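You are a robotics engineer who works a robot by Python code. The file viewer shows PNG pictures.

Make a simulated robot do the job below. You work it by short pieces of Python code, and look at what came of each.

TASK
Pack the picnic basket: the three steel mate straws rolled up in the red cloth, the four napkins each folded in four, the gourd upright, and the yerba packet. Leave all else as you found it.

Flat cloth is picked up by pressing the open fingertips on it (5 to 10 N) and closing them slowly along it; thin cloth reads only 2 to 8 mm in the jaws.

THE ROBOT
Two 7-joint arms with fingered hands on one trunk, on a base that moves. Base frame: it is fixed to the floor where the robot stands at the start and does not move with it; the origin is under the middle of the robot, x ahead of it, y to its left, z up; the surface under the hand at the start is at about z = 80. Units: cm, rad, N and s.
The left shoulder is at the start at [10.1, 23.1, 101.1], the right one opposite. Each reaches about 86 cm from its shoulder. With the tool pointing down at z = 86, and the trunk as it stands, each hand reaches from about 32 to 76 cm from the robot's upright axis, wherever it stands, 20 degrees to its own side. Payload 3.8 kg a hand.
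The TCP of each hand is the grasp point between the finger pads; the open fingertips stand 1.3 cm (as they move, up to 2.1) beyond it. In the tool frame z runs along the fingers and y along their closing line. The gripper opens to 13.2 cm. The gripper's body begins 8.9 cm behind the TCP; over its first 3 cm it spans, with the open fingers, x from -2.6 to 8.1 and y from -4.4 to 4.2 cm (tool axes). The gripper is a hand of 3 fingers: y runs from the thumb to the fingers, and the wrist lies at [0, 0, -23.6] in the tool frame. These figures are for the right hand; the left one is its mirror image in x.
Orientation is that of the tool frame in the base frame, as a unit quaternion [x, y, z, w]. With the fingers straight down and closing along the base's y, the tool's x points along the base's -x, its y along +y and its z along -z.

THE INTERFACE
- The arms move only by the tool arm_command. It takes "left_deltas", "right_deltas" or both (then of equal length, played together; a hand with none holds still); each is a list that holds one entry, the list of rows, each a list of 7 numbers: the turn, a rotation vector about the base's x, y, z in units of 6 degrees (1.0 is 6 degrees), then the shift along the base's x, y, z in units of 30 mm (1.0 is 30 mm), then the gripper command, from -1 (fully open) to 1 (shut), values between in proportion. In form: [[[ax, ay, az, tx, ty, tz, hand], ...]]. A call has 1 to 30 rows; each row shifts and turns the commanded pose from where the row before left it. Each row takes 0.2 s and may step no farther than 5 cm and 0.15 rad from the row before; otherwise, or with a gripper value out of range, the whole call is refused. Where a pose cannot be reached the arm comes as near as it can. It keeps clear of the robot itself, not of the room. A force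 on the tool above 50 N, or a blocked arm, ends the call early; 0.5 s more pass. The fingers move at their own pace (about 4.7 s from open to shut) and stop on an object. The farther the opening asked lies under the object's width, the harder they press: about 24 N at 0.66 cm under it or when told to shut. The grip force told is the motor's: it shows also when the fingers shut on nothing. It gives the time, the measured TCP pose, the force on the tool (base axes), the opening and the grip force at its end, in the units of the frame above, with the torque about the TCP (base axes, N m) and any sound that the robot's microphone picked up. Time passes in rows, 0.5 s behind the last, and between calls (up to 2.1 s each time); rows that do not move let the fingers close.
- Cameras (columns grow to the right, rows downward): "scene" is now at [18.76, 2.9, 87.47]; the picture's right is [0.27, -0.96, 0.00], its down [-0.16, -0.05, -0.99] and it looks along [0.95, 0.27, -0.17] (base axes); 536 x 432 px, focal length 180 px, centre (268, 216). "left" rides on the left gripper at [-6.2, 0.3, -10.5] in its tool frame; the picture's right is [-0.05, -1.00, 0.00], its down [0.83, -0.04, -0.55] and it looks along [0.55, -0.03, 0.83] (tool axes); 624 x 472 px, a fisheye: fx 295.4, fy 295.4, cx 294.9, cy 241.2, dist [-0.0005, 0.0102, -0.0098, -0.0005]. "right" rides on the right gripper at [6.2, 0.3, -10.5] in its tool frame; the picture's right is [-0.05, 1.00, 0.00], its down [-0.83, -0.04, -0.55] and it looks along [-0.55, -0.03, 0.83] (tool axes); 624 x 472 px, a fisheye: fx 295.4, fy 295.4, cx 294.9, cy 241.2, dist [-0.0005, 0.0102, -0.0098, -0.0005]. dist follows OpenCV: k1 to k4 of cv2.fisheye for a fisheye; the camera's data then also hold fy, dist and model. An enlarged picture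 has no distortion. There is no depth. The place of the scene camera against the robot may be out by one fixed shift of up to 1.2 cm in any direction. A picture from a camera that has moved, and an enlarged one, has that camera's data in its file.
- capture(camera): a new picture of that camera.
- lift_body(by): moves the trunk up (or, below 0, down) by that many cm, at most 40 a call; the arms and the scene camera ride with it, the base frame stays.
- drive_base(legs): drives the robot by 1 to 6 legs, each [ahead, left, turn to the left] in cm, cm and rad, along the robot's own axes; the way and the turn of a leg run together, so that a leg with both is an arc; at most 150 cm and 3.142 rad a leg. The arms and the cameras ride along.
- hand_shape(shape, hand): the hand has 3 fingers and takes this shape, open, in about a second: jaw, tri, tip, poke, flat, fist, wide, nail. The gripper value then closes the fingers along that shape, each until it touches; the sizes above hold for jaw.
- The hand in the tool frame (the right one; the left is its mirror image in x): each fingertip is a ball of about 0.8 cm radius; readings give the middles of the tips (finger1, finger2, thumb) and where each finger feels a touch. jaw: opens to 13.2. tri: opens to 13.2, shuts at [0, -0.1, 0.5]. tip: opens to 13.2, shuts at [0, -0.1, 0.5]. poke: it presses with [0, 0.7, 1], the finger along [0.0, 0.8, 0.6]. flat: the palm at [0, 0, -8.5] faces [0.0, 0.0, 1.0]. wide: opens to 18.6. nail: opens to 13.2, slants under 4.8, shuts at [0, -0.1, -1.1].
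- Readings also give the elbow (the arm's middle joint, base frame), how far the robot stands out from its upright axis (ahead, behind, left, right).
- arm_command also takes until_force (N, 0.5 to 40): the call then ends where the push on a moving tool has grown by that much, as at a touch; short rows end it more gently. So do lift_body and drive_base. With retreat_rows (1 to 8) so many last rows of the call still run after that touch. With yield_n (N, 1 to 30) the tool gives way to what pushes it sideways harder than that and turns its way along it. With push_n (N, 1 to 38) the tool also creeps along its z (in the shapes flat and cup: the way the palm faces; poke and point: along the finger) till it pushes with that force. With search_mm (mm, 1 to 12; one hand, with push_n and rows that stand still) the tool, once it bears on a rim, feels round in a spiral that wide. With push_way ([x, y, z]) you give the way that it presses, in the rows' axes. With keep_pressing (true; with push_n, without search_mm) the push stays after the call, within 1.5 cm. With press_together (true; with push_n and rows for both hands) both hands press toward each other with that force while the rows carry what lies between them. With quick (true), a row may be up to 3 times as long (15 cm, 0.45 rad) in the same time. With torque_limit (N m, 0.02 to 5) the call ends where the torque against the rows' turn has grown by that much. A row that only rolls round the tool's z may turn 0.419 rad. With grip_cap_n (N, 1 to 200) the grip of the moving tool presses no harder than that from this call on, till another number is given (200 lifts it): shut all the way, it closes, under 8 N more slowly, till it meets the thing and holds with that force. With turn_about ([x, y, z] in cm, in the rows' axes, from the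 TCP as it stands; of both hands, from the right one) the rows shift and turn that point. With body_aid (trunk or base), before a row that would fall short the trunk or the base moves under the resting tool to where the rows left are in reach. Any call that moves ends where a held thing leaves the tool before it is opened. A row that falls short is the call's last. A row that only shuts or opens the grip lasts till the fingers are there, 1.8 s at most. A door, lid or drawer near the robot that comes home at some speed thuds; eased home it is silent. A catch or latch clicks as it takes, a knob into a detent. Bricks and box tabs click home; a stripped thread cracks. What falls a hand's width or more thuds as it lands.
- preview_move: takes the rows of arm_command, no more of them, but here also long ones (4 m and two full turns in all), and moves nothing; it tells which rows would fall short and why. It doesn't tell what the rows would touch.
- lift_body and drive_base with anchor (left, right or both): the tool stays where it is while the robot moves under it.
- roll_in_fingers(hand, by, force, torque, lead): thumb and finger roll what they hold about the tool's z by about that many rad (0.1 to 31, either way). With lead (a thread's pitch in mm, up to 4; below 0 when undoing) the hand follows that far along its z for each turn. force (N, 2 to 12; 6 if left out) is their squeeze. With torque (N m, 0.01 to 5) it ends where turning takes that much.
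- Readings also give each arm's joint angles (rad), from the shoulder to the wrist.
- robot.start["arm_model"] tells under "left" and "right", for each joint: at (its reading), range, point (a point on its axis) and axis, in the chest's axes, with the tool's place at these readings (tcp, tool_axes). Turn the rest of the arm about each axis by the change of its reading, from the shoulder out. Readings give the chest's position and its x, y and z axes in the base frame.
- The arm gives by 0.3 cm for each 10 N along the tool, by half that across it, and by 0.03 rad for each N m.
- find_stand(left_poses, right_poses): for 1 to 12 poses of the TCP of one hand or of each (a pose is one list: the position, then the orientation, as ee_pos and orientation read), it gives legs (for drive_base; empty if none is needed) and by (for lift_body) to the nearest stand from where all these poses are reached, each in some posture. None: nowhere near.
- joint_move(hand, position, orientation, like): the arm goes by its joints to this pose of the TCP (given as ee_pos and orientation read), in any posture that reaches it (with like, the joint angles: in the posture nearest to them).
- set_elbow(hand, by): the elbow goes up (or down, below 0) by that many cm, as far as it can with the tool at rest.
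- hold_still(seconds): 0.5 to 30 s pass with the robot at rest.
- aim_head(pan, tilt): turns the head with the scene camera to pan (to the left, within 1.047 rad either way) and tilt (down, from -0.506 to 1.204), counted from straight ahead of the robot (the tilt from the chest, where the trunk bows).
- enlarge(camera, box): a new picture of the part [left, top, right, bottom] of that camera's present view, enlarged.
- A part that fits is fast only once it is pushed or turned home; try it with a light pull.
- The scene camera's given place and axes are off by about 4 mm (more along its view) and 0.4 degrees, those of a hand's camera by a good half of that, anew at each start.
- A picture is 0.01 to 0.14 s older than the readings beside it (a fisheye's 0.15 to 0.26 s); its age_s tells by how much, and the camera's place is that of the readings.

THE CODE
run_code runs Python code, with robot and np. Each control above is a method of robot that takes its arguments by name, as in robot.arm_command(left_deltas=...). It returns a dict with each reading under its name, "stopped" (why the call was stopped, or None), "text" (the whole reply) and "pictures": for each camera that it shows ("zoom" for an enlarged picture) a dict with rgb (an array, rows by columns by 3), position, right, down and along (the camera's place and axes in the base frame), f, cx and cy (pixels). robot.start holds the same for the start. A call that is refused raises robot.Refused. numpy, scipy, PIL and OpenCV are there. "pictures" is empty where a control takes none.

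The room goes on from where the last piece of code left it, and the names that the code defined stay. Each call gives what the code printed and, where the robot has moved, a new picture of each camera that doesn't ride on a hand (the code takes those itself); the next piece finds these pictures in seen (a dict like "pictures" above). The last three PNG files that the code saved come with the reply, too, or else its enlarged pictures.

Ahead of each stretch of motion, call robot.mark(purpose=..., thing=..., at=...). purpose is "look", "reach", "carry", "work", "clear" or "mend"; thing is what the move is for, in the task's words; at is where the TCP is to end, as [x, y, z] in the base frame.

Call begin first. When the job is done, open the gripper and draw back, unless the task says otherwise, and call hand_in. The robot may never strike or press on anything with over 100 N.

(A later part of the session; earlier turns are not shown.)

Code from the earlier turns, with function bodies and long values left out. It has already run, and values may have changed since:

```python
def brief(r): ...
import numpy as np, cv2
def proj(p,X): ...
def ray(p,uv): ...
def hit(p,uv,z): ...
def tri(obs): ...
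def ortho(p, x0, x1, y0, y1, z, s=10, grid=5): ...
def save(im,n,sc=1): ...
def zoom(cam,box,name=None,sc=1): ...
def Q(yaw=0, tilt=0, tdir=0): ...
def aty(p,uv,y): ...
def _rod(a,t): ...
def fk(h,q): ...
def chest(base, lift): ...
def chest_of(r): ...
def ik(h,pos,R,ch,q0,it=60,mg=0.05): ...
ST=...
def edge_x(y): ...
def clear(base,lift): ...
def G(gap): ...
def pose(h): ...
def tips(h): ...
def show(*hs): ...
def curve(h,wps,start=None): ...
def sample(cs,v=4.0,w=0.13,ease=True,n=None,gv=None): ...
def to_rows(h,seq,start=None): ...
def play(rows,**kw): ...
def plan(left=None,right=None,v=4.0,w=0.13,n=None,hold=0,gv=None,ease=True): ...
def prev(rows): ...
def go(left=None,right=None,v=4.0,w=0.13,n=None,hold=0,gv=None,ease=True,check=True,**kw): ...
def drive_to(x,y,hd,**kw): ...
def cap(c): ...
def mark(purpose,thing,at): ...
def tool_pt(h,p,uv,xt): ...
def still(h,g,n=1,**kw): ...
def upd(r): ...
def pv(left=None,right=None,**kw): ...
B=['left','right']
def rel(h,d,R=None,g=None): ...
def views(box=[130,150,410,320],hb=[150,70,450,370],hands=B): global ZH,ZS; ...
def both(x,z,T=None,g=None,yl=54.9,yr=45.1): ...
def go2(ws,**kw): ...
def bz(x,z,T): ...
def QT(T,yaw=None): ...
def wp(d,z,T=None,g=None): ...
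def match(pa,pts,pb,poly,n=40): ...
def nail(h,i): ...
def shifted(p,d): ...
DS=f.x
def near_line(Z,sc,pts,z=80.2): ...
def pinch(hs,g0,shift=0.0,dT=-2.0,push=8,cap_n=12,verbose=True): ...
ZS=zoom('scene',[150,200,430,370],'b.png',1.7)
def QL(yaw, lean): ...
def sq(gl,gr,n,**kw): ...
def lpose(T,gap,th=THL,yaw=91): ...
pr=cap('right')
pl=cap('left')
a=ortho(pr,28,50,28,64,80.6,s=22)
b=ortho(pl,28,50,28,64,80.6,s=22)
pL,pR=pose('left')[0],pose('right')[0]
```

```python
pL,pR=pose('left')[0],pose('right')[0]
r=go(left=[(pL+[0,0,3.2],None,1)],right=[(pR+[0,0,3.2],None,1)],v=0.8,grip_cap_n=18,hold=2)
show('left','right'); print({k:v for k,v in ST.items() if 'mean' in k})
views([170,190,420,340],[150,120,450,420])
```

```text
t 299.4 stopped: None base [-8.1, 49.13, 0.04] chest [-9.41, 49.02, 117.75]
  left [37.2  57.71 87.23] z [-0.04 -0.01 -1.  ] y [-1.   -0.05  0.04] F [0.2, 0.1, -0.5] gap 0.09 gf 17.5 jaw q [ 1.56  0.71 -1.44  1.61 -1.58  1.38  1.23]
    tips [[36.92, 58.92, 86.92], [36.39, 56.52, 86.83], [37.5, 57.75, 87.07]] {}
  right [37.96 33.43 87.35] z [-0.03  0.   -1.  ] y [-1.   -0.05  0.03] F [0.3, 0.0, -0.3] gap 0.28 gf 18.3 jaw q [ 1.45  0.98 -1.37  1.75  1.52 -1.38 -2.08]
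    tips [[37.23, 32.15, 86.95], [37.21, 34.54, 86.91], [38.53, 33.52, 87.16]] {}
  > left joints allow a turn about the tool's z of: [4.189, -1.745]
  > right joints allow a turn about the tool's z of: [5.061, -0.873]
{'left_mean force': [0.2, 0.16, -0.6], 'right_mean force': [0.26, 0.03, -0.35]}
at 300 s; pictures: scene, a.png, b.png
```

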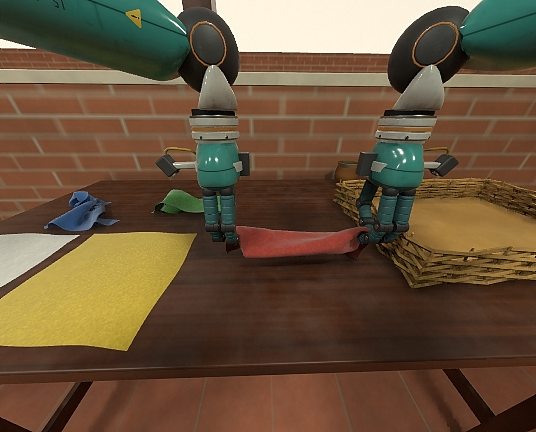

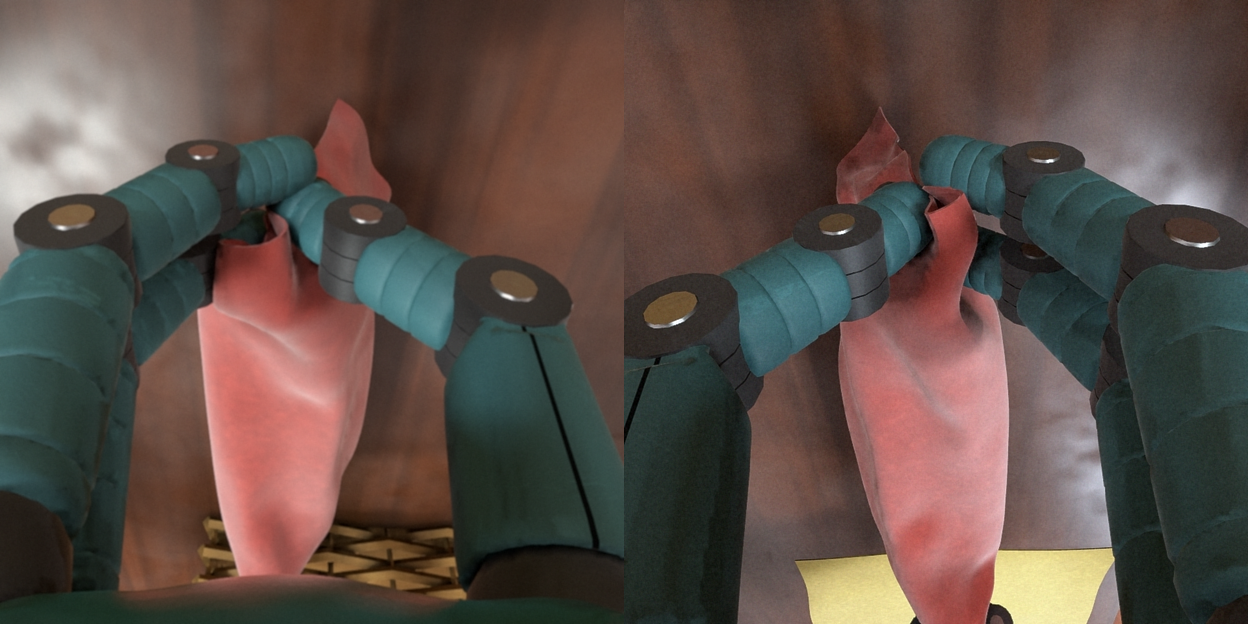

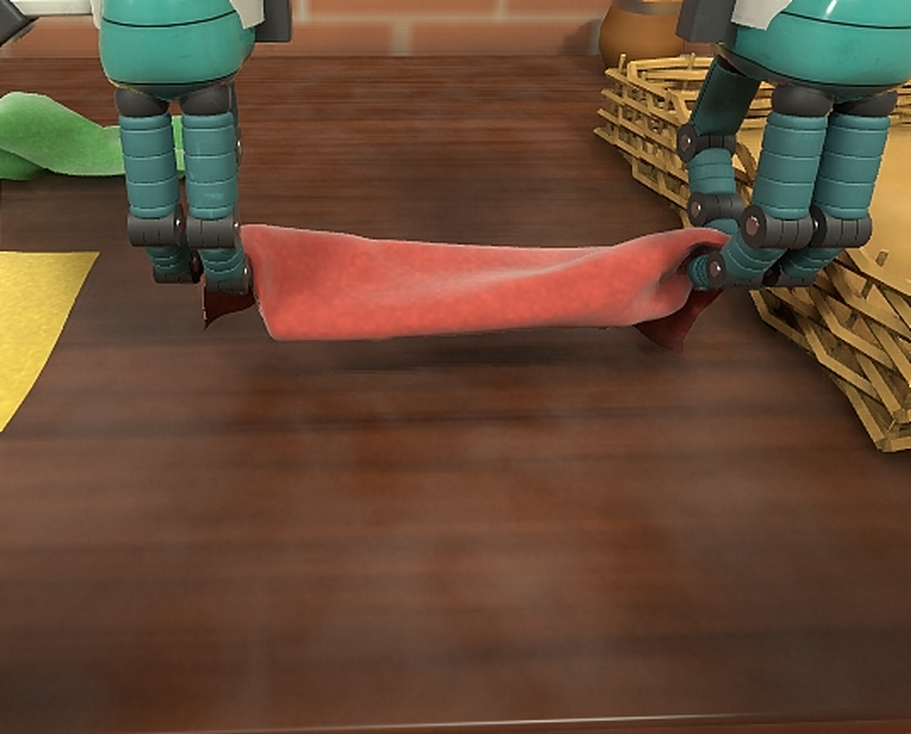

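```python
mark('carry','red cloth with the straws',[43.5,7.5,97])
pL,pR=pose('left')[0],pose('right')[0]
r=go(left=[(pL+[0,0,9.6],None,1)],right=[(pR+[0,0,9.5],None,1)],v=1.8)
print(ST['left_finger_gap'],ST['right_finger_gap'])
r=drive_to(-2,11,0.04)
show('left','right')
views([150,120,450,360],[130,60,470,400])
```

```text
0.09 0.31
t 316.0 stopped: None base [-2.21, 11.08, 0.037] chest [-3.36, 10.71, 117.73]
  left [43.29 19.33 96.8 ] z [-0.04 -0.01 -1.  ] y [-1.   -0.05  0.04] F [0.1, -0.1, -0.4] gap 0.09 gf 18.2 jaw q [ 1.69  0.77 -1.34  1.64 -1.45  1.52  1.23]
    tips [[43.01, 20.54, 96.49], [42.48, 18.14, 96.4], [43.59, 19.37, 96.64]] {}
  right [43.95 -4.96 96.8 ] z [-0.03  0.   -1.  ] y [-1.   -0.05  0.03] F [0.3, -0.1, -0.1] gap 0.31 gf 18.1 jaw q [ 1.59  1.05 -1.29  1.79  1.68 -1.52 -2.08]
    tips [[43.22, -6.24, 96.4], [43.2, -3.84, 96.36], [44.52, -4.87, 96.61]] {}
at 316 s; pictures: scene, a.png, b.png
```

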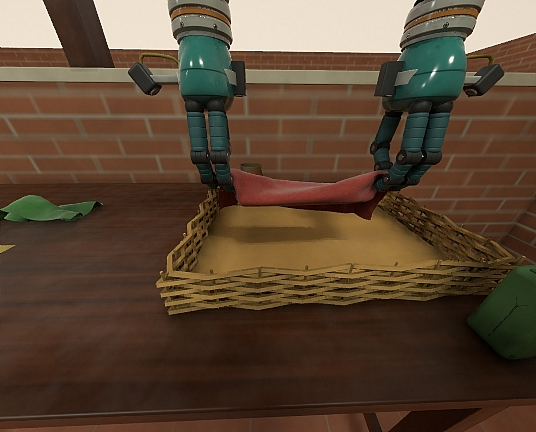

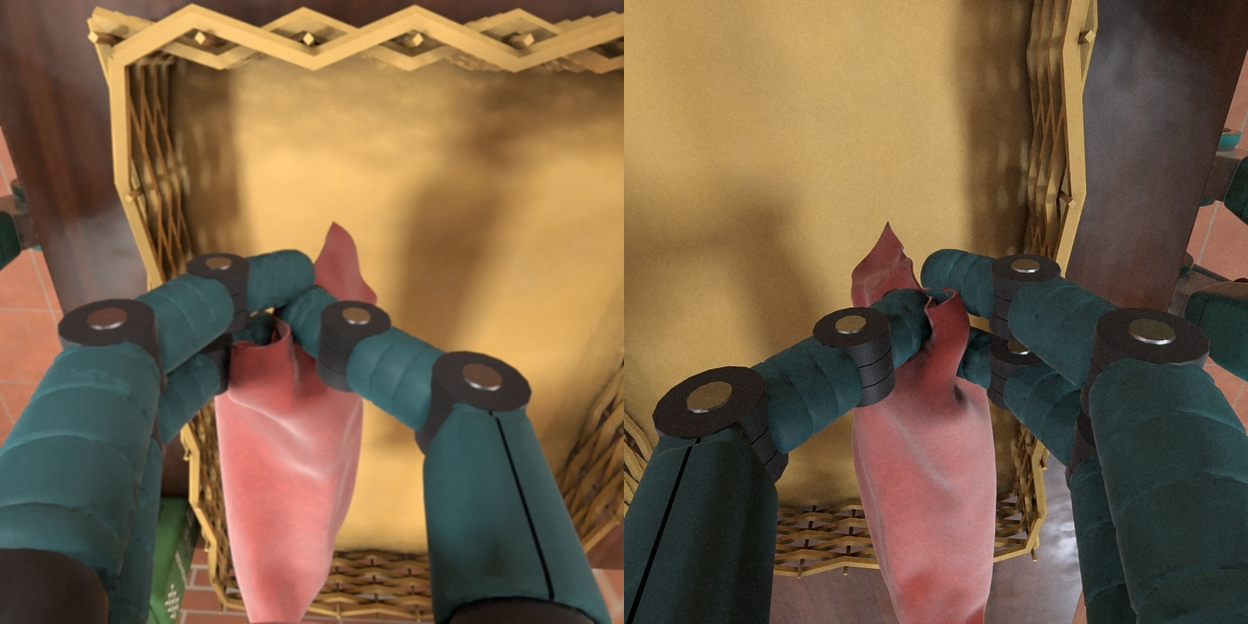

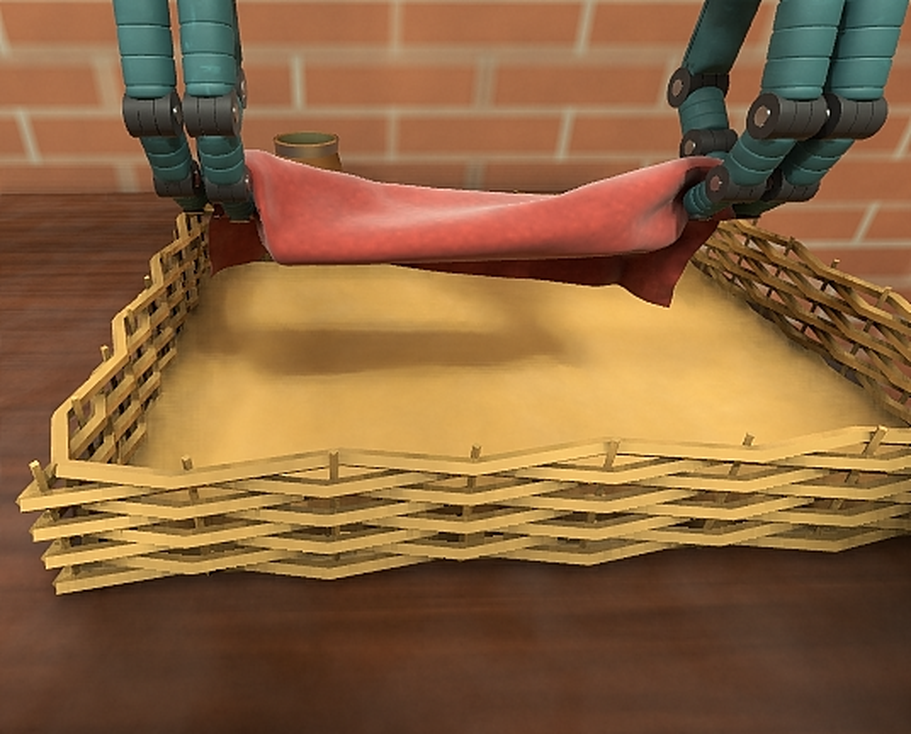

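```python
pr=cap('right'); pl=cap('left'); ps=shifted(cap('scene'),DS)
a=ortho(pl,28,76,-30,32,80.5,s=11); b=ortho(pr,28,76,-30,32,80.5,s=11)
c=ortho(pl,28,76,-30,32,87.5,s=11); d=ortho(pr,28,76,-30,32,87.5,s=11)
save(np.vstack([np.hstack([np.array(a),np.array(b)]),np.hstack([np.array(c),np.array(d)])]),'c.png')
zs=shifted(ZS,DS)
print('tail R',tri([(zs,(668/1.7,306/1.7)),(ZH['right'],(889-624,222))]))
print('tail L',tri([(zs,(214/1.7,274/1.7)),(ZH['left'],(333,222))]))
print('stake',tri([(zs,(186/1.7,459/1.7)),(ZH['left'],(131,197))]))
print('stake corner',tri([(zs,(34/1.7,463/1.7)),(ZH['left'],(93,37))]))
```

```text
tail R (array([45.3 , -5.38, 89.38]), array([0.11, 0.11]))
tail L (array([44.29, 20.52, 91.47]), array([0.1, 0.1]))
stake (array([34.66, 19.5 , 87.4 ]), array([0.06, 0.06]))
stake corner (array([34.01, 25.74, 87.6 ]), array([0.12, 0.12]))
at 316 s; pictures: c.png
```

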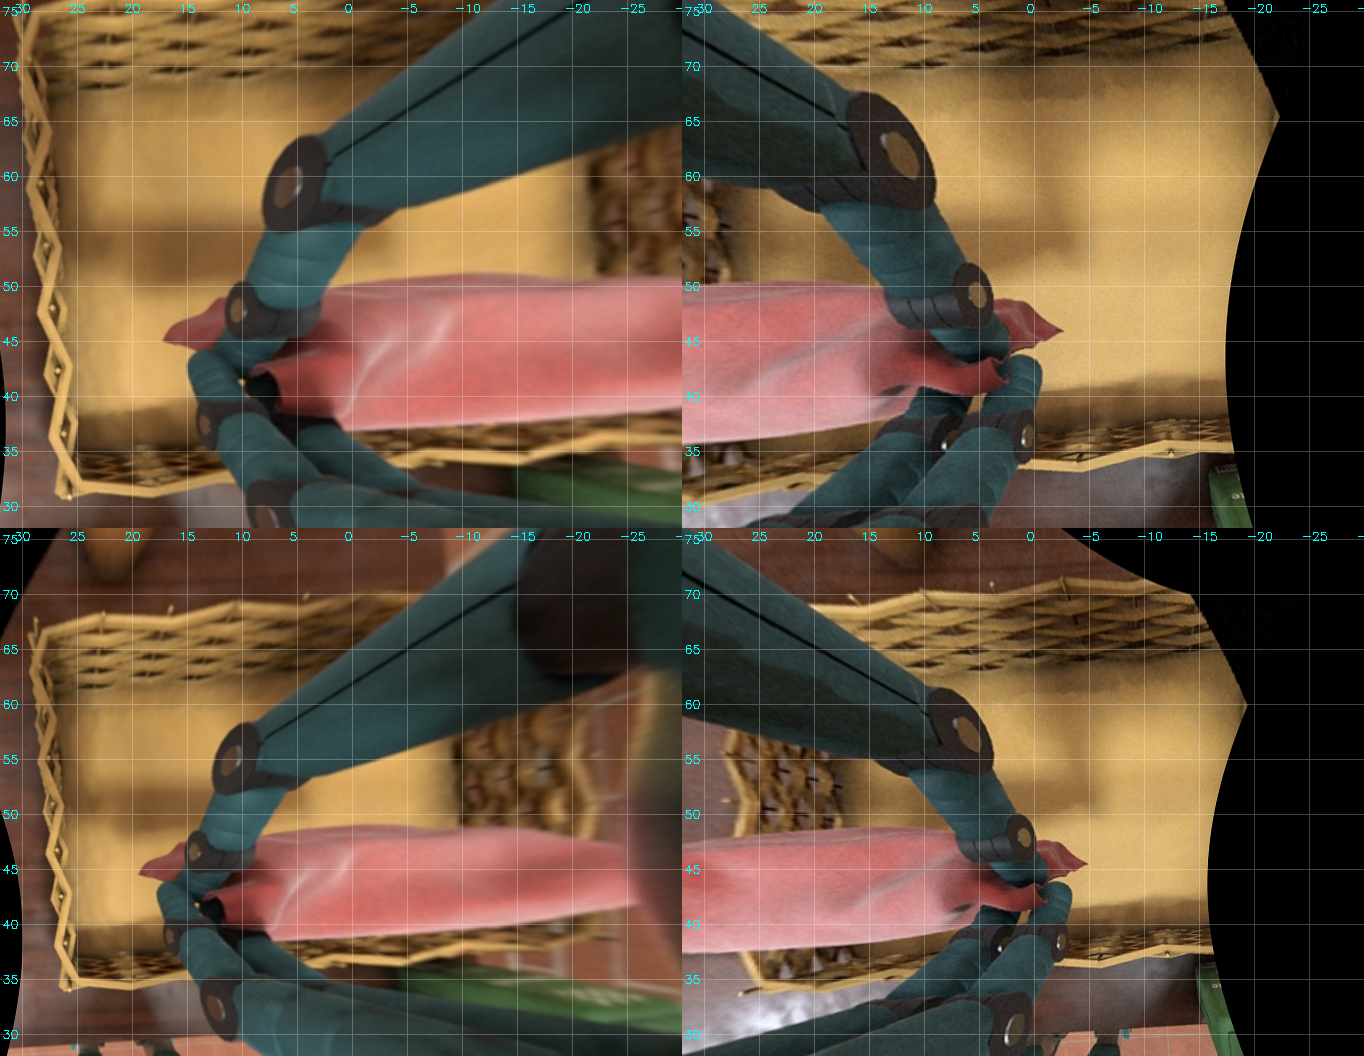

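```python
mark('carry','red cloth with the straws',[46,7.5,82.8])
W=[(41.0,92.5,-12),(39.9,88.6,-20),(42.0,86.0,-22),(44.3,84.4,-24)]
L=[((x,19.7,z),QT(T,93),1) for x,z,T in W]; R=[((x+1.3,-4.6,z),QT(T,93),1) for x,z,T in W]
print(pv(L,R,v=1.2))
r=go(left=L,right=R,v=1.2)
show('left','right')
views([150,170,450,360],[130,60,470,400])
```

```text
(14, ['every row is in reach'])
t 319.2 stopped: None base [-2.21, 11.08, 0.037] chest [-3.35, 10.77, 117.72]
  left [44.27 19.81 84.42] z [-0.4  -0.02 -0.91] y [-0.91 -0.04  0.41] F [0.3, 1.0, -0.5] gap 0.09 gf 18.2 jaw q [ 1.51  0.48 -1.41  1.01 -1.31  1.62  0.82]
    tips [[43.89, 21.01, 84.22], [43.37, 18.61, 84.36], [44.49, 19.85, 84.16]] {}
  right [45.57 -4.53 84.37] z [-0.4  -0.02 -0.91] y [-0.91 -0.05  0.4 ] F [-0.4, 0.1, -0.4] gap 0.25 gf 17.6 jaw q [ 1.45  0.69 -1.39  1.13  1.8  -1.64 -2.45]
    tips [[44.76, -5.82, 84.3], [44.7, -3.43, 84.22], [46.03, -4.44, 83.98]] {}
  > left joints allow a turn about the tool's z of: [3.84, -2.269]
  > right joints allow a turn about the tool's z of: [5.585, -0.524]
at 319 s; pictures: scene, a.png, b.png
```

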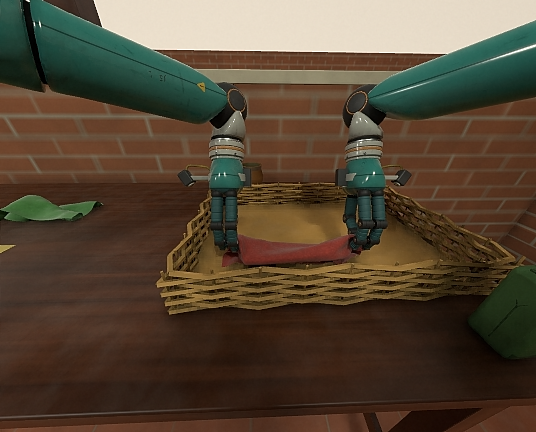

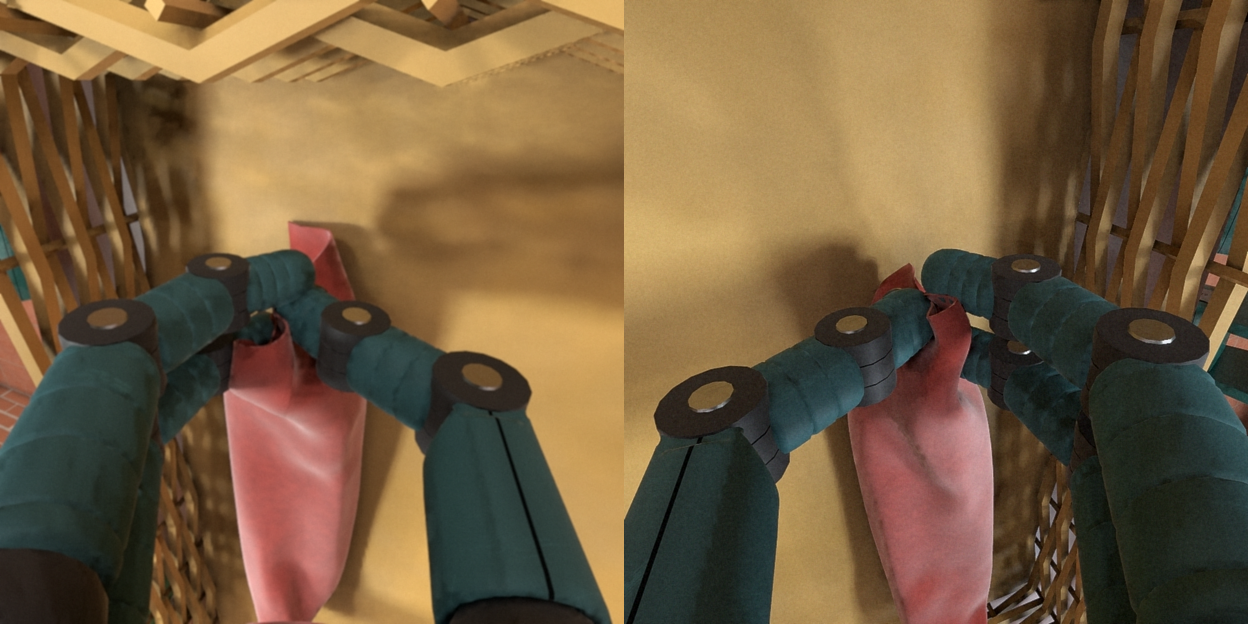

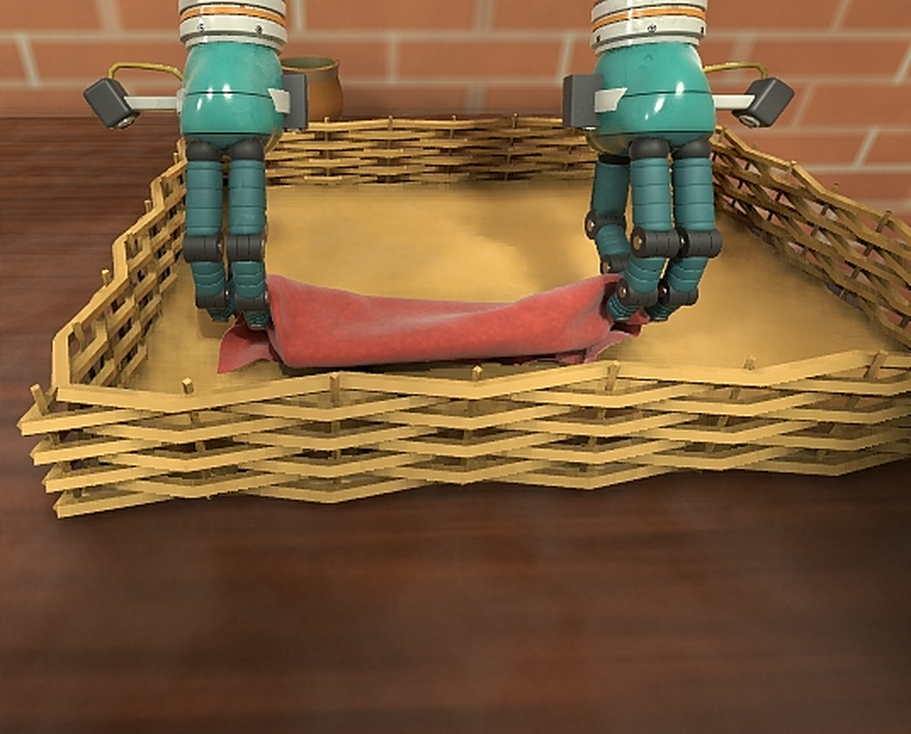

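```python
W=[(45.3,83.5,-26),(45.9,82.4,-26)]
L=[((x,19.9,z),QT(T,93),1) for x,z,T in W]; R=[((x+1.3,-4.7,z),QT(T,93),1) for x,z,T in W]
print(pv(L,R,v=0.7))
r=go(left=L,right=R,v=0.7,hold=2,until_force=4)
show('left','right');print({k:v for k,v in ST.items() if 'mean' in k})
views([190,200,410,320],[150,100,450,400])
```

```text
(5, ['every row is in reach'])
t 320.9 stopped: None base [-2.21, 11.08, 0.037] chest [-3.36, 10.78, 117.72]
  left [45.88 19.86 82.42] z [-0.44 -0.03 -0.9 ] y [-0.9  -0.05  0.44] F [0.9, 1.0, 0.2] gap 0.06 gf 18.3 jaw q [ 1.5   0.36 -1.42  0.74 -1.31  1.66  0.68]
    tips [[45.49, 21.06, 82.23], [44.99, 18.66, 82.4], [46.09, 19.9, 82.15]] {}
  right [47.18 -4.75 82.49] z [-0.44 -0.02 -0.9 ] y [-0.9  -0.04  0.44] F [-0.6, 0.0, 0.2] gap 0.25 gf 17.9 jaw q [ 1.44  0.59 -1.4   0.91  1.79 -1.67 -2.57]
    tips [[46.36, -6.03, 82.45], [46.31, -3.64, 82.37], [47.62, -4.67, 82.08]] {}
  > left joints allow a turn about the tool's z of: [3.665, -2.269]
  > right joints allow a turn about the tool's z of: [5.934, -0.349]
{'left_mean force': [0.81, 0.94, 0.15], 'right_mean force': [-0.6, 0.02, 0.18]}
at 321 s; pictures: scene, a.png, b.png
```

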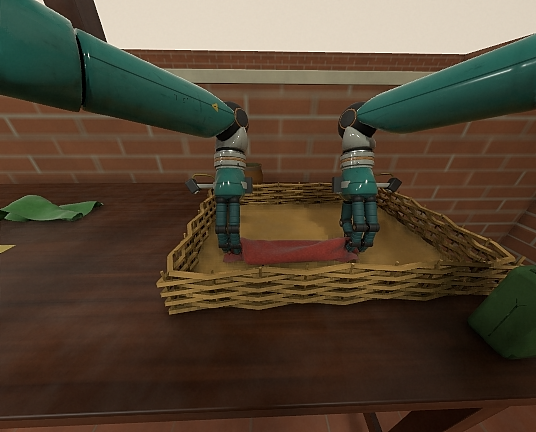

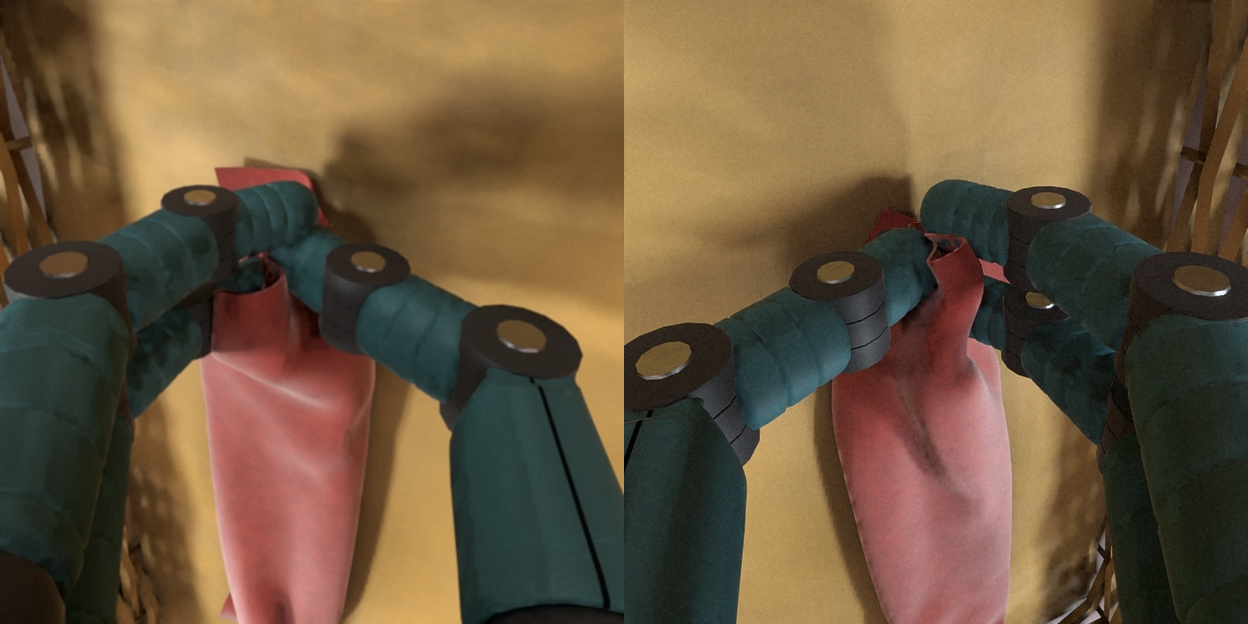

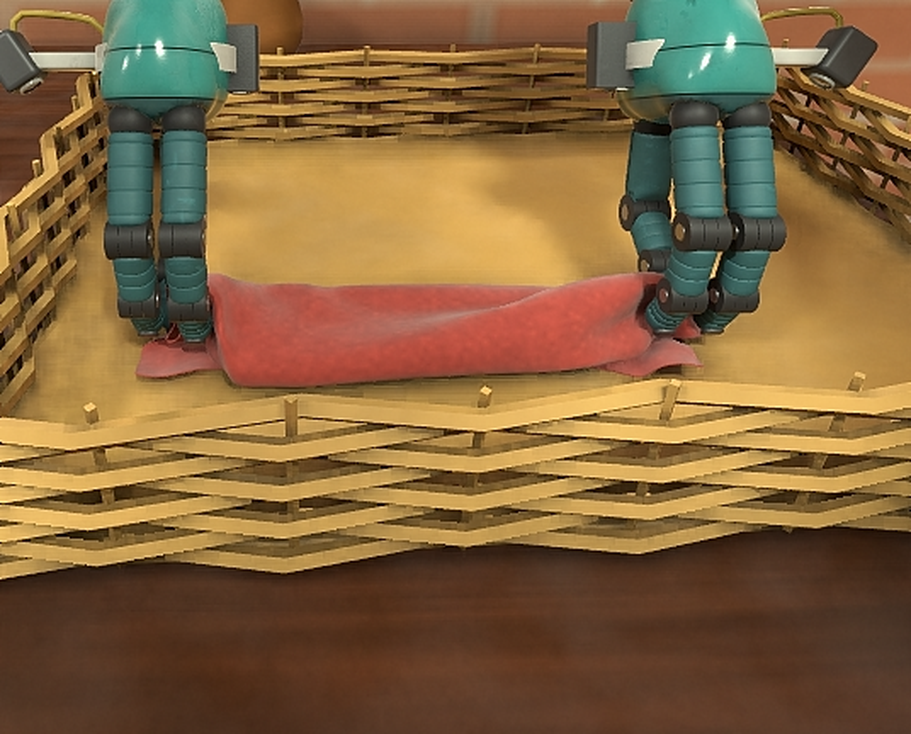

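```python
mark('clear','red cloth with the straws',[45,7.5,96])
L=[((45.9,20.2,82.6),QT(-20,93),G(1.8)),((45.8,21.0,83.0),QT(-12,93),G(4.0)),((45.5,21.0,87),QT(-5,93),G(4.5)),((45,20.5,95),Q(93),G(4.5))]
R=[((47.2,-5.0,82.6),QT(-20,93),G(1.8)),((47.1,-6.2,83.0),QT(-12,93),G(4.0)),((46.8,-6.4,87),QT(-5,93),G(4.5)),((46.3,-6,95),Q(93),G(4.5))]
r=go(left=L[:2],right=R[:2],n=6)
r=go(left=L[2:],right=R[2:],v=2.5)
show('left','right')
pr=cap('right'); pl=cap('left')
a=ortho(pr,33,58,-12,28,81.5,s=20); b=ortho(pl,33,58,-12,28,81.5,s=20)
save(np.vstack([np.array(a),np.array(b)]),'c.png')
views([190,200,410,320],[200,110,400,330])
```

```text
t 324.1 stopped: None base [-2.21, 11.08, 0.037] chest [-3.32, 10.78, 117.68]
  left [44.97 20.51 94.98] z [ 0. -0. -1.] y [-1.   -0.05 -0.  ] F [-0.1, 0.0, -0.1] gap 4.37 gf 0.1 jaw q [ 1.68  0.78 -1.38  1.63 -1.5   1.47  1.2 ]
    tips [[42.01, 21.56, 94.37], [42.07, 19.12, 94.51], [48.05, 20.67, 94.7]] {}
  right [46.23 -5.93 94.99] z [ 0.  0. -1.] y [-1.   -0.05 -0.  ] F [0.4, 0.0, 0.2] gap 4.4 gf 0.1 jaw q [ 1.58  1.04 -1.32  1.73  1.64 -1.47 -2.14]
    tips [[43.24, -7.33, 94.43], [43.16, -4.91, 94.42], [49.43, -5.81, 94.58]] {}
  > left joints allow a turn about the tool's z of: [4.189, -1.745]
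  > right joints allow a turn about the tool's z of: [5.061, -0.873]
at 324 s; pictures: scene, c.png, a.png, b.png
```

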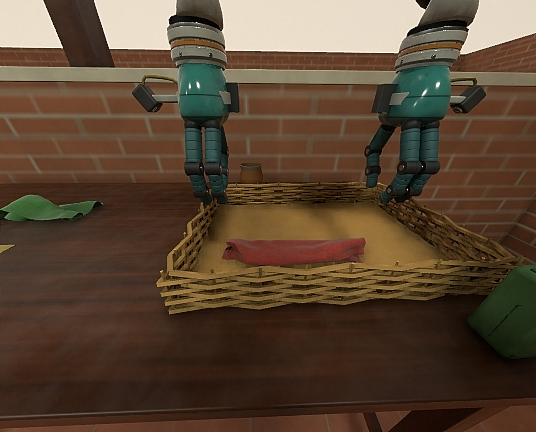

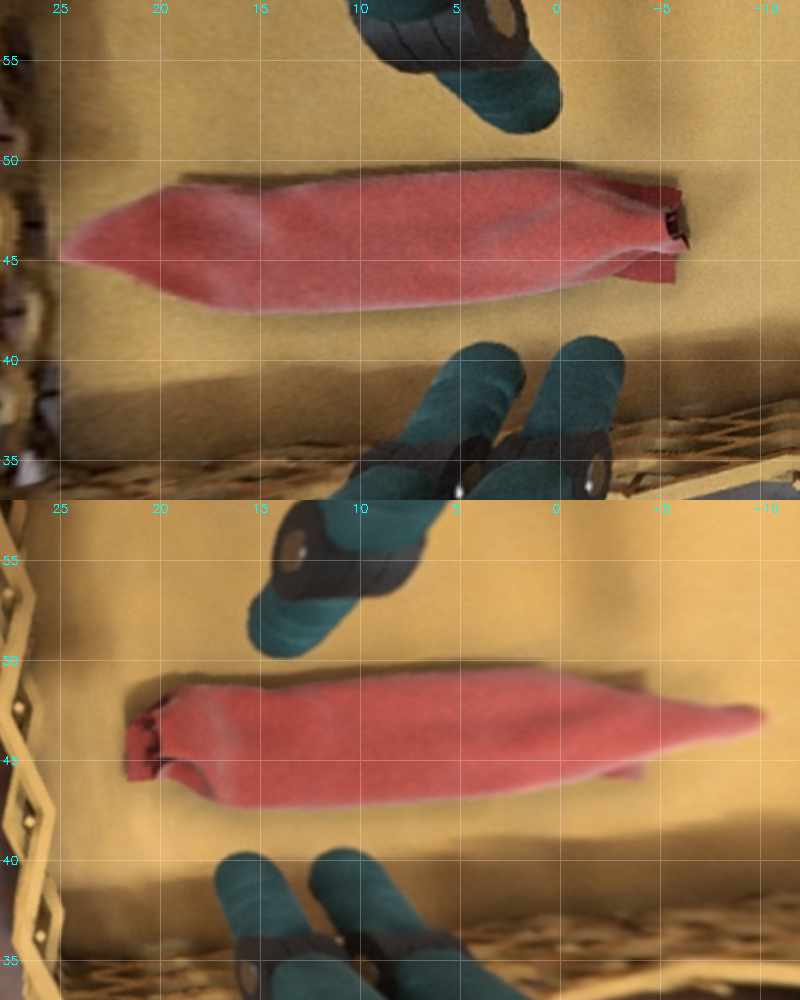

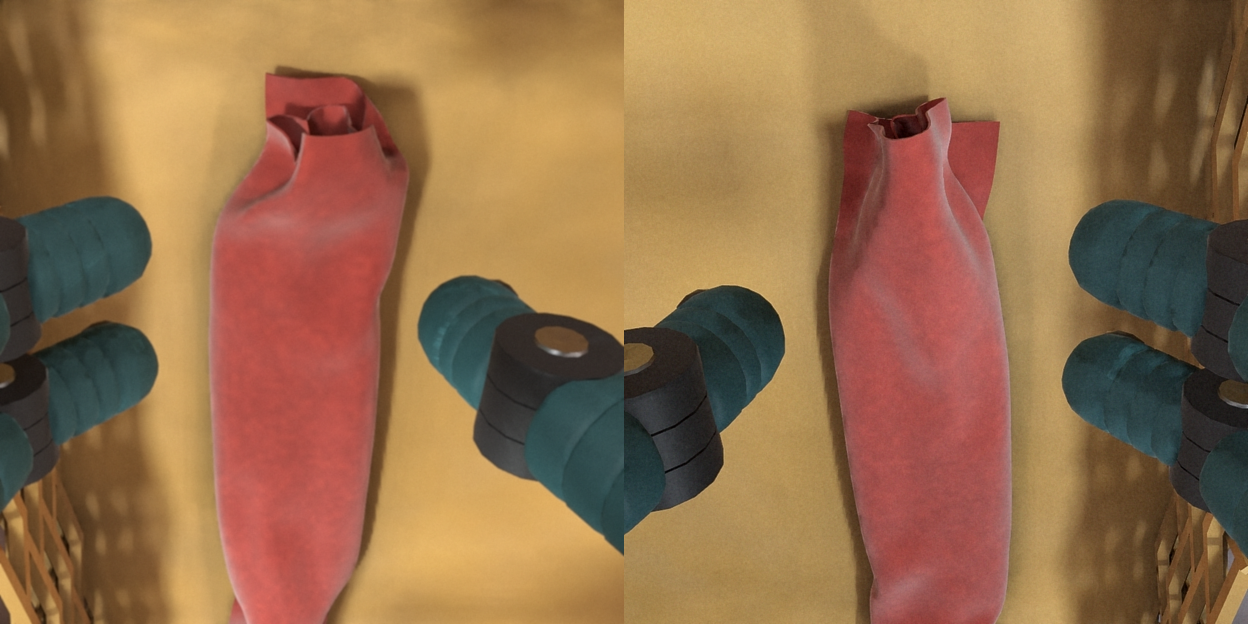

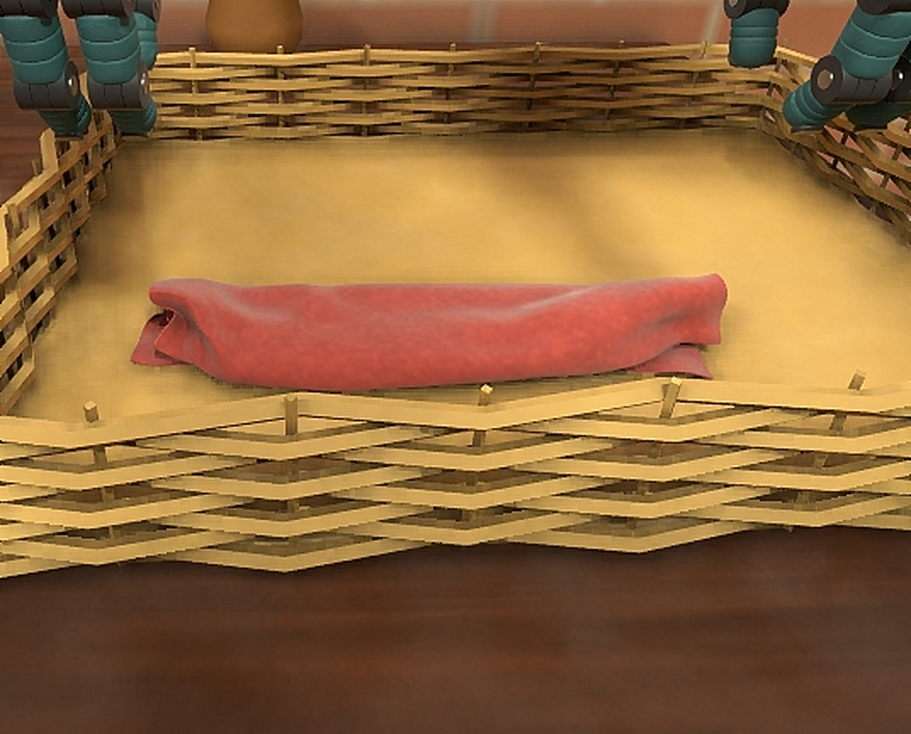

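```python
mark('reach','yellow napkin',[35,81,95])
r=drive_to(-10.5,77,0.04)
show('left','right')
ps=shifted(cap('scene'),DS); pr=cap('right'); pl=cap('left')
save(ortho(ps,15,80,55,128,79.8,s=13),'a.png')
a=ortho(pr,17,55,60,100,79.8,s=16); b=ortho(pl,17,55,60,100,79.8,s=16)
save(np.hstack([np.array(b),np.array(a)]),'b.png')
```

```text
t 330.2 stopped: None base [-10.05, 76.59, 0.025] chest [-11.07, 76.29, 117.69]
  left [37.29 85.4  94.95] z [ 0. -0. -1.] y [-1.   -0.03 -0.  ] F [-0.1, 0.0, 0.1] gap 4.37 gf 0.0 jaw q [ 1.68  0.78 -1.38  1.63 -1.5   1.47  1.2 ]
    tips [[34.34, 86.49, 94.34], [34.37, 84.05, 94.48], [40.37, 85.51, 94.67]] {}
  right [38.29 58.94 94.99] z [-0.  0. -1.] y [-1.   -0.04 -0.  ] F [0.4, 0.1, 0.3] gap 4.4 gf 0.1 jaw q [ 1.58  1.04 -1.33  1.72  1.64 -1.48 -2.14]
    tips [[35.28, 57.58, 94.44], [35.24, 60.0, 94.42], [41.49, 59.02, 94.58]] {}
at 330 s; pictures: scene, a.png, b.png
```

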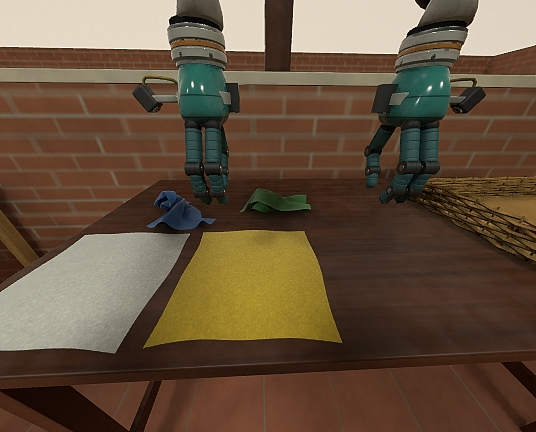

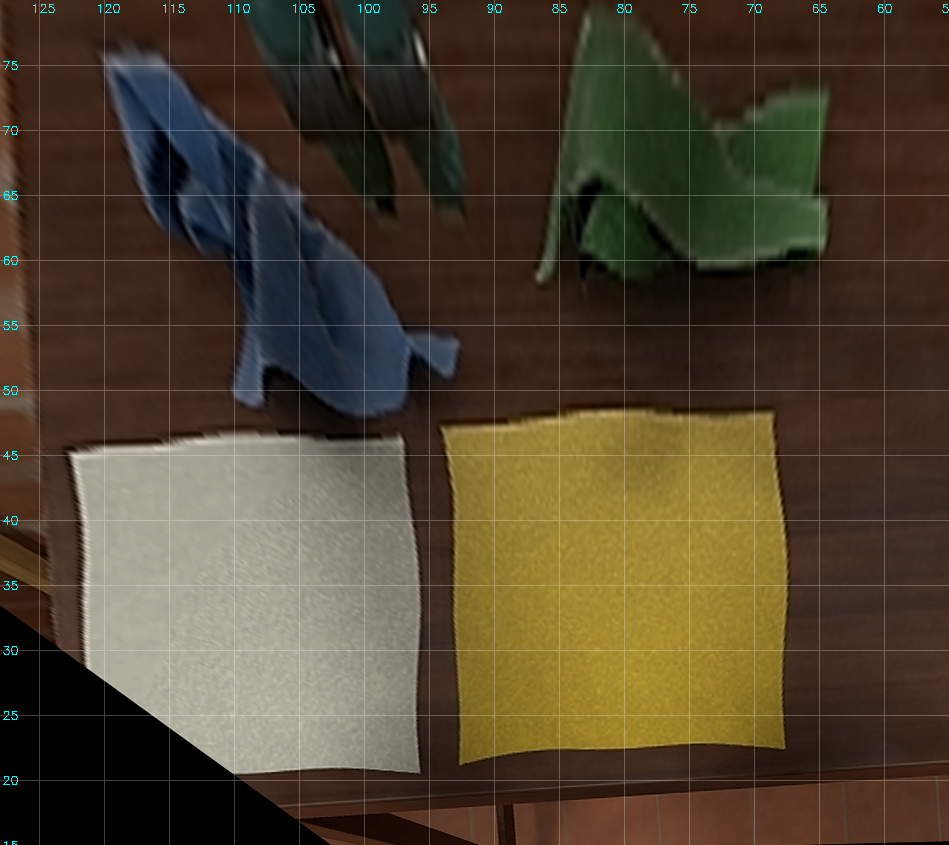

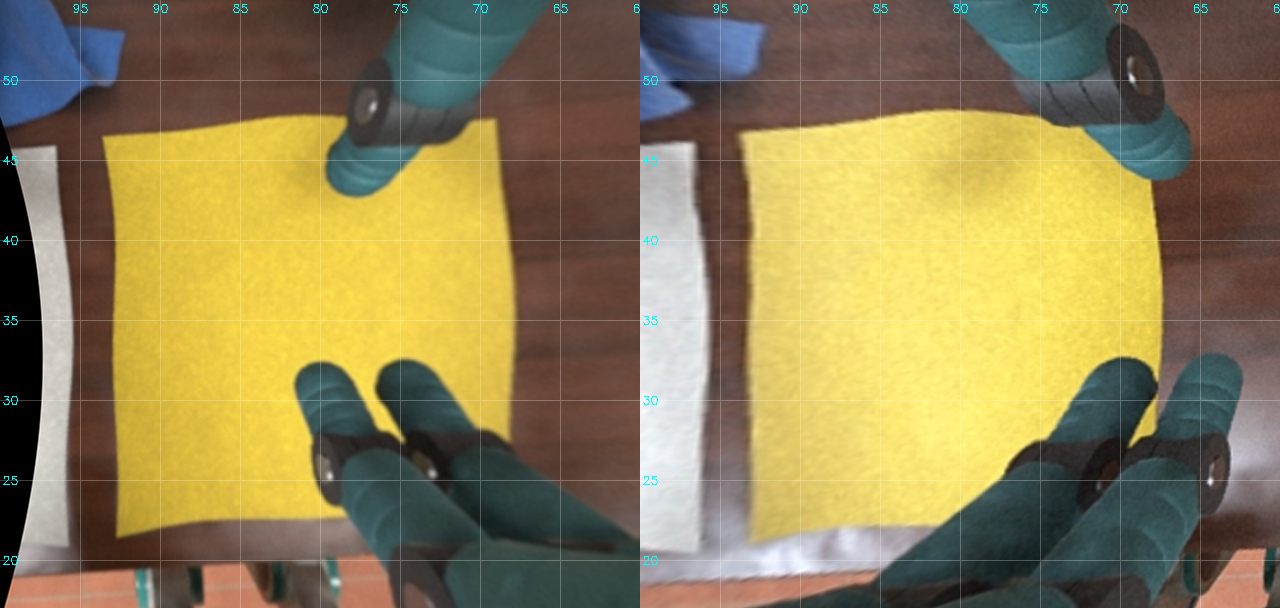

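```python
pF=np.array([45.7,81.1]); pN=np.array([24.6,80.35]); yw=2
mark('reach','yellow napkin',[35,80.7,81.6])
L=[((44.5,82.5,88),Q(25),G(4.2)),((*pF,83.5),QT(-0.5,yw),G(4.2)),((*pF,81.6),QT(-0.5,yw),G(4.2))]
R=[((27,75,88),Q(25),G(4.2)),((*pN,83.5),QT(-1.2,yw),G(4.2)),((*pN,81.6),QT(-1.2,yw),G(4.2))]
print(pv(L,R,v=3.5))
r=go(left=L,right=R,v=3.5)
show('left','right')
views([130,180,400,380],[150,100,450,400])
```

```text
(14, ['every row is in reach'])
t 333.6 stopped: None base [-10.06, 76.59, 0.025] chest [-11.12, 76.29, 117.69]
  left [45.7  81.09 81.61] z [-0.    0.01 -1.  ] y [-0.03  1.    0.01] F [0.2, 0.1, 0.3] gap 4.22 gf 0.2 jaw q [ 1.54  0.37 -1.44  0.93 -1.61  1.33 -0.69]
    tips [[46.79, 84.05, 81.04], [44.35, 84.01, 81.18], [45.79, 78.12, 81.26]] {}
  right [24.51 80.34 81.57] z [-0.    0.02 -1.  ] y [-0.04  1.    0.02] F [0.4, -0.2, 0.2] gap 4.25 gf 0.0 jaw q [ 1.48  0.45 -1.48  1.79  1.31 -1.36  0.08]
    tips [[23.21, 83.24, 81.14], [25.6, 83.24, 81.06], [24.57, 77.15, 81.1]] {}
  > left joints allow a turn about the tool's z of: [2.269, -3.665]
  > right joints allow a turn about the tool's z of: [3.316, -3.142]
at 334 s; pictures: scene, a.png, b.png
```

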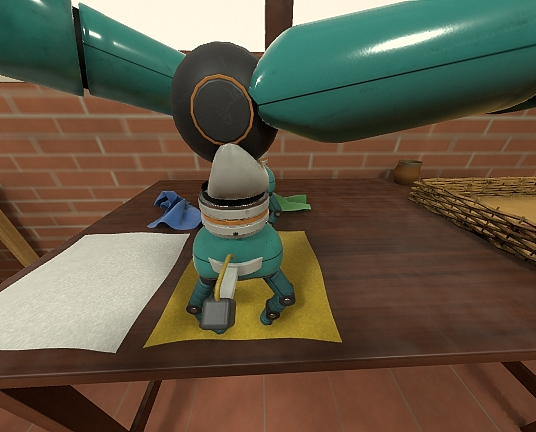

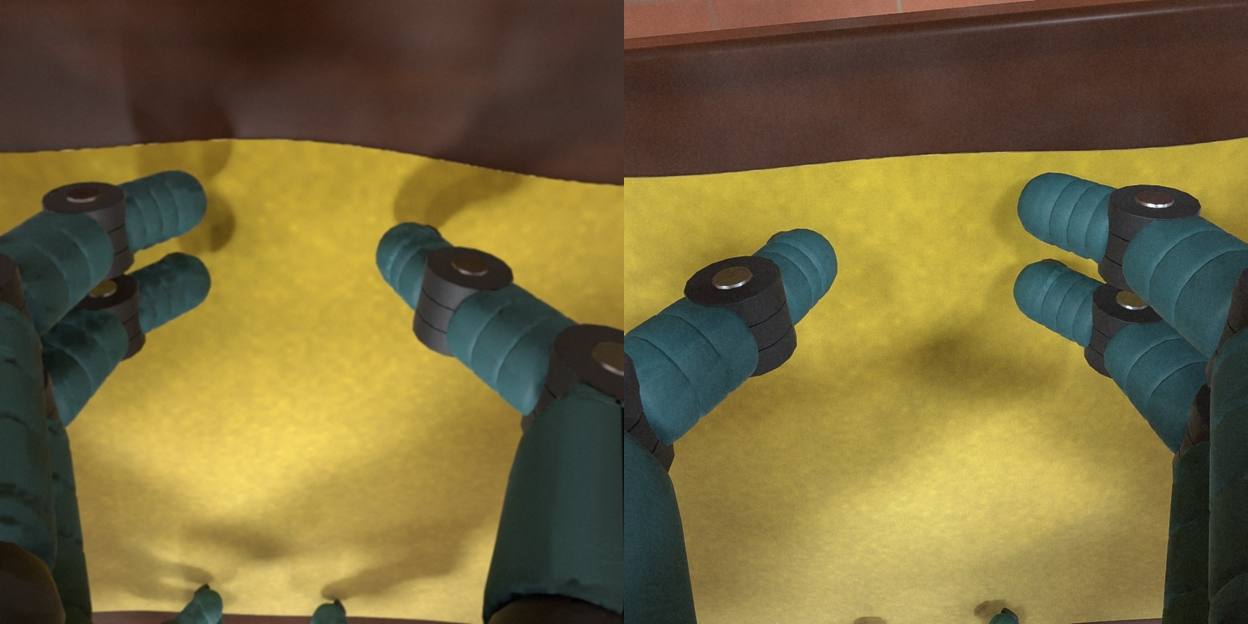

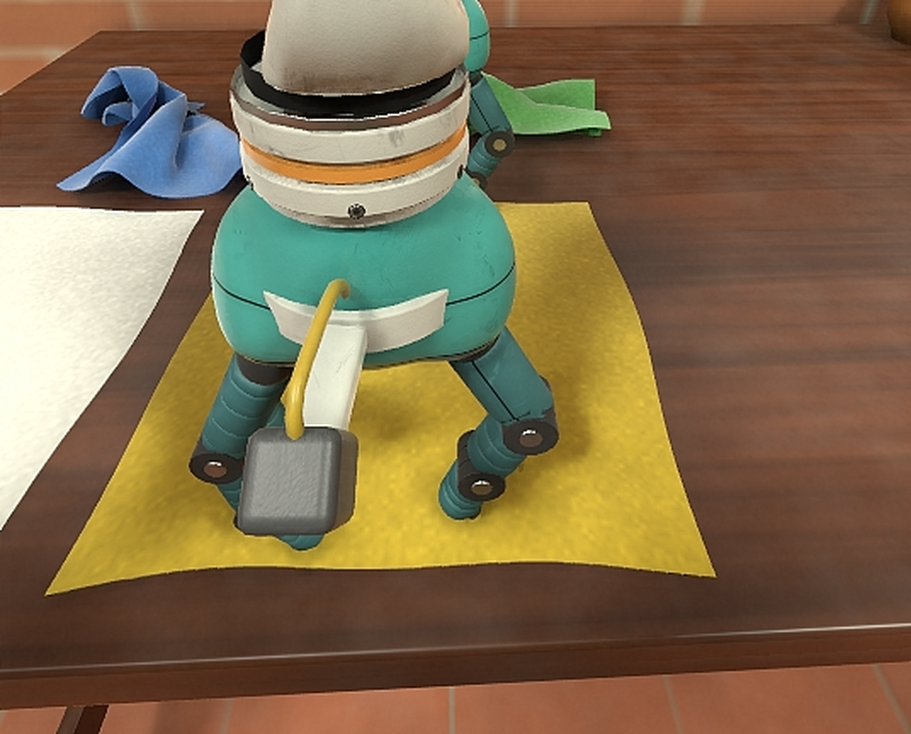

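```python
mark('work','yellow napkin',[35,80.7,81])
r=pinch(B,4.2,shift=0,dT=-2.0,push=7)
show('left','right')
views([130,180,400,380],[110,60,490,420])
```

```text
press {'left': (6.7, -0.82, 4.22), 'right': (5.7, 1.33, 4.28)}
press {'left': (7.1, 0.25, 4.25), 'right': (8.9, 0.39, 4.15)}
t 337.9 stopped: None base [-10.06, 76.6, 0.025] chest [-11.21, 76.3, 117.69]
  left [45.71 81.11 80.93] z [-0.    0.06 -1.  ] y [-0.04  1.    0.06] F [1.6, 0.2, 9.1] gap 0.84 gf 11.4 jaw q [ 1.54  0.32 -1.46  0.86 -1.62  1.35 -0.7 ]
    tips [[46.84, 82.1, 80.63], [44.47, 81.96, 80.52], [45.78, 80.35, 80.85]] {}
  right [24.49 80.55 80.97] z [-0.    0.04 -1.  ] y [-0.04  1.    0.04] F [0.7, 1.8, 9.4] gap 0.56 gf 12.3 jaw q [ 1.46  0.46 -1.48  1.79  1.3  -1.34  0.07]
    tips [[23.26, 81.07, 80.74], [25.64, 81.07, 80.79], [24.51, 80.32, 80.96]] {}
  > left joints allow a turn about the tool's z of: [2.269, -3.665]
  > right joints allow a turn about the tool's z of: [3.316, -3.142]
at 338 s; pictures: scene, a.png, b.png
```

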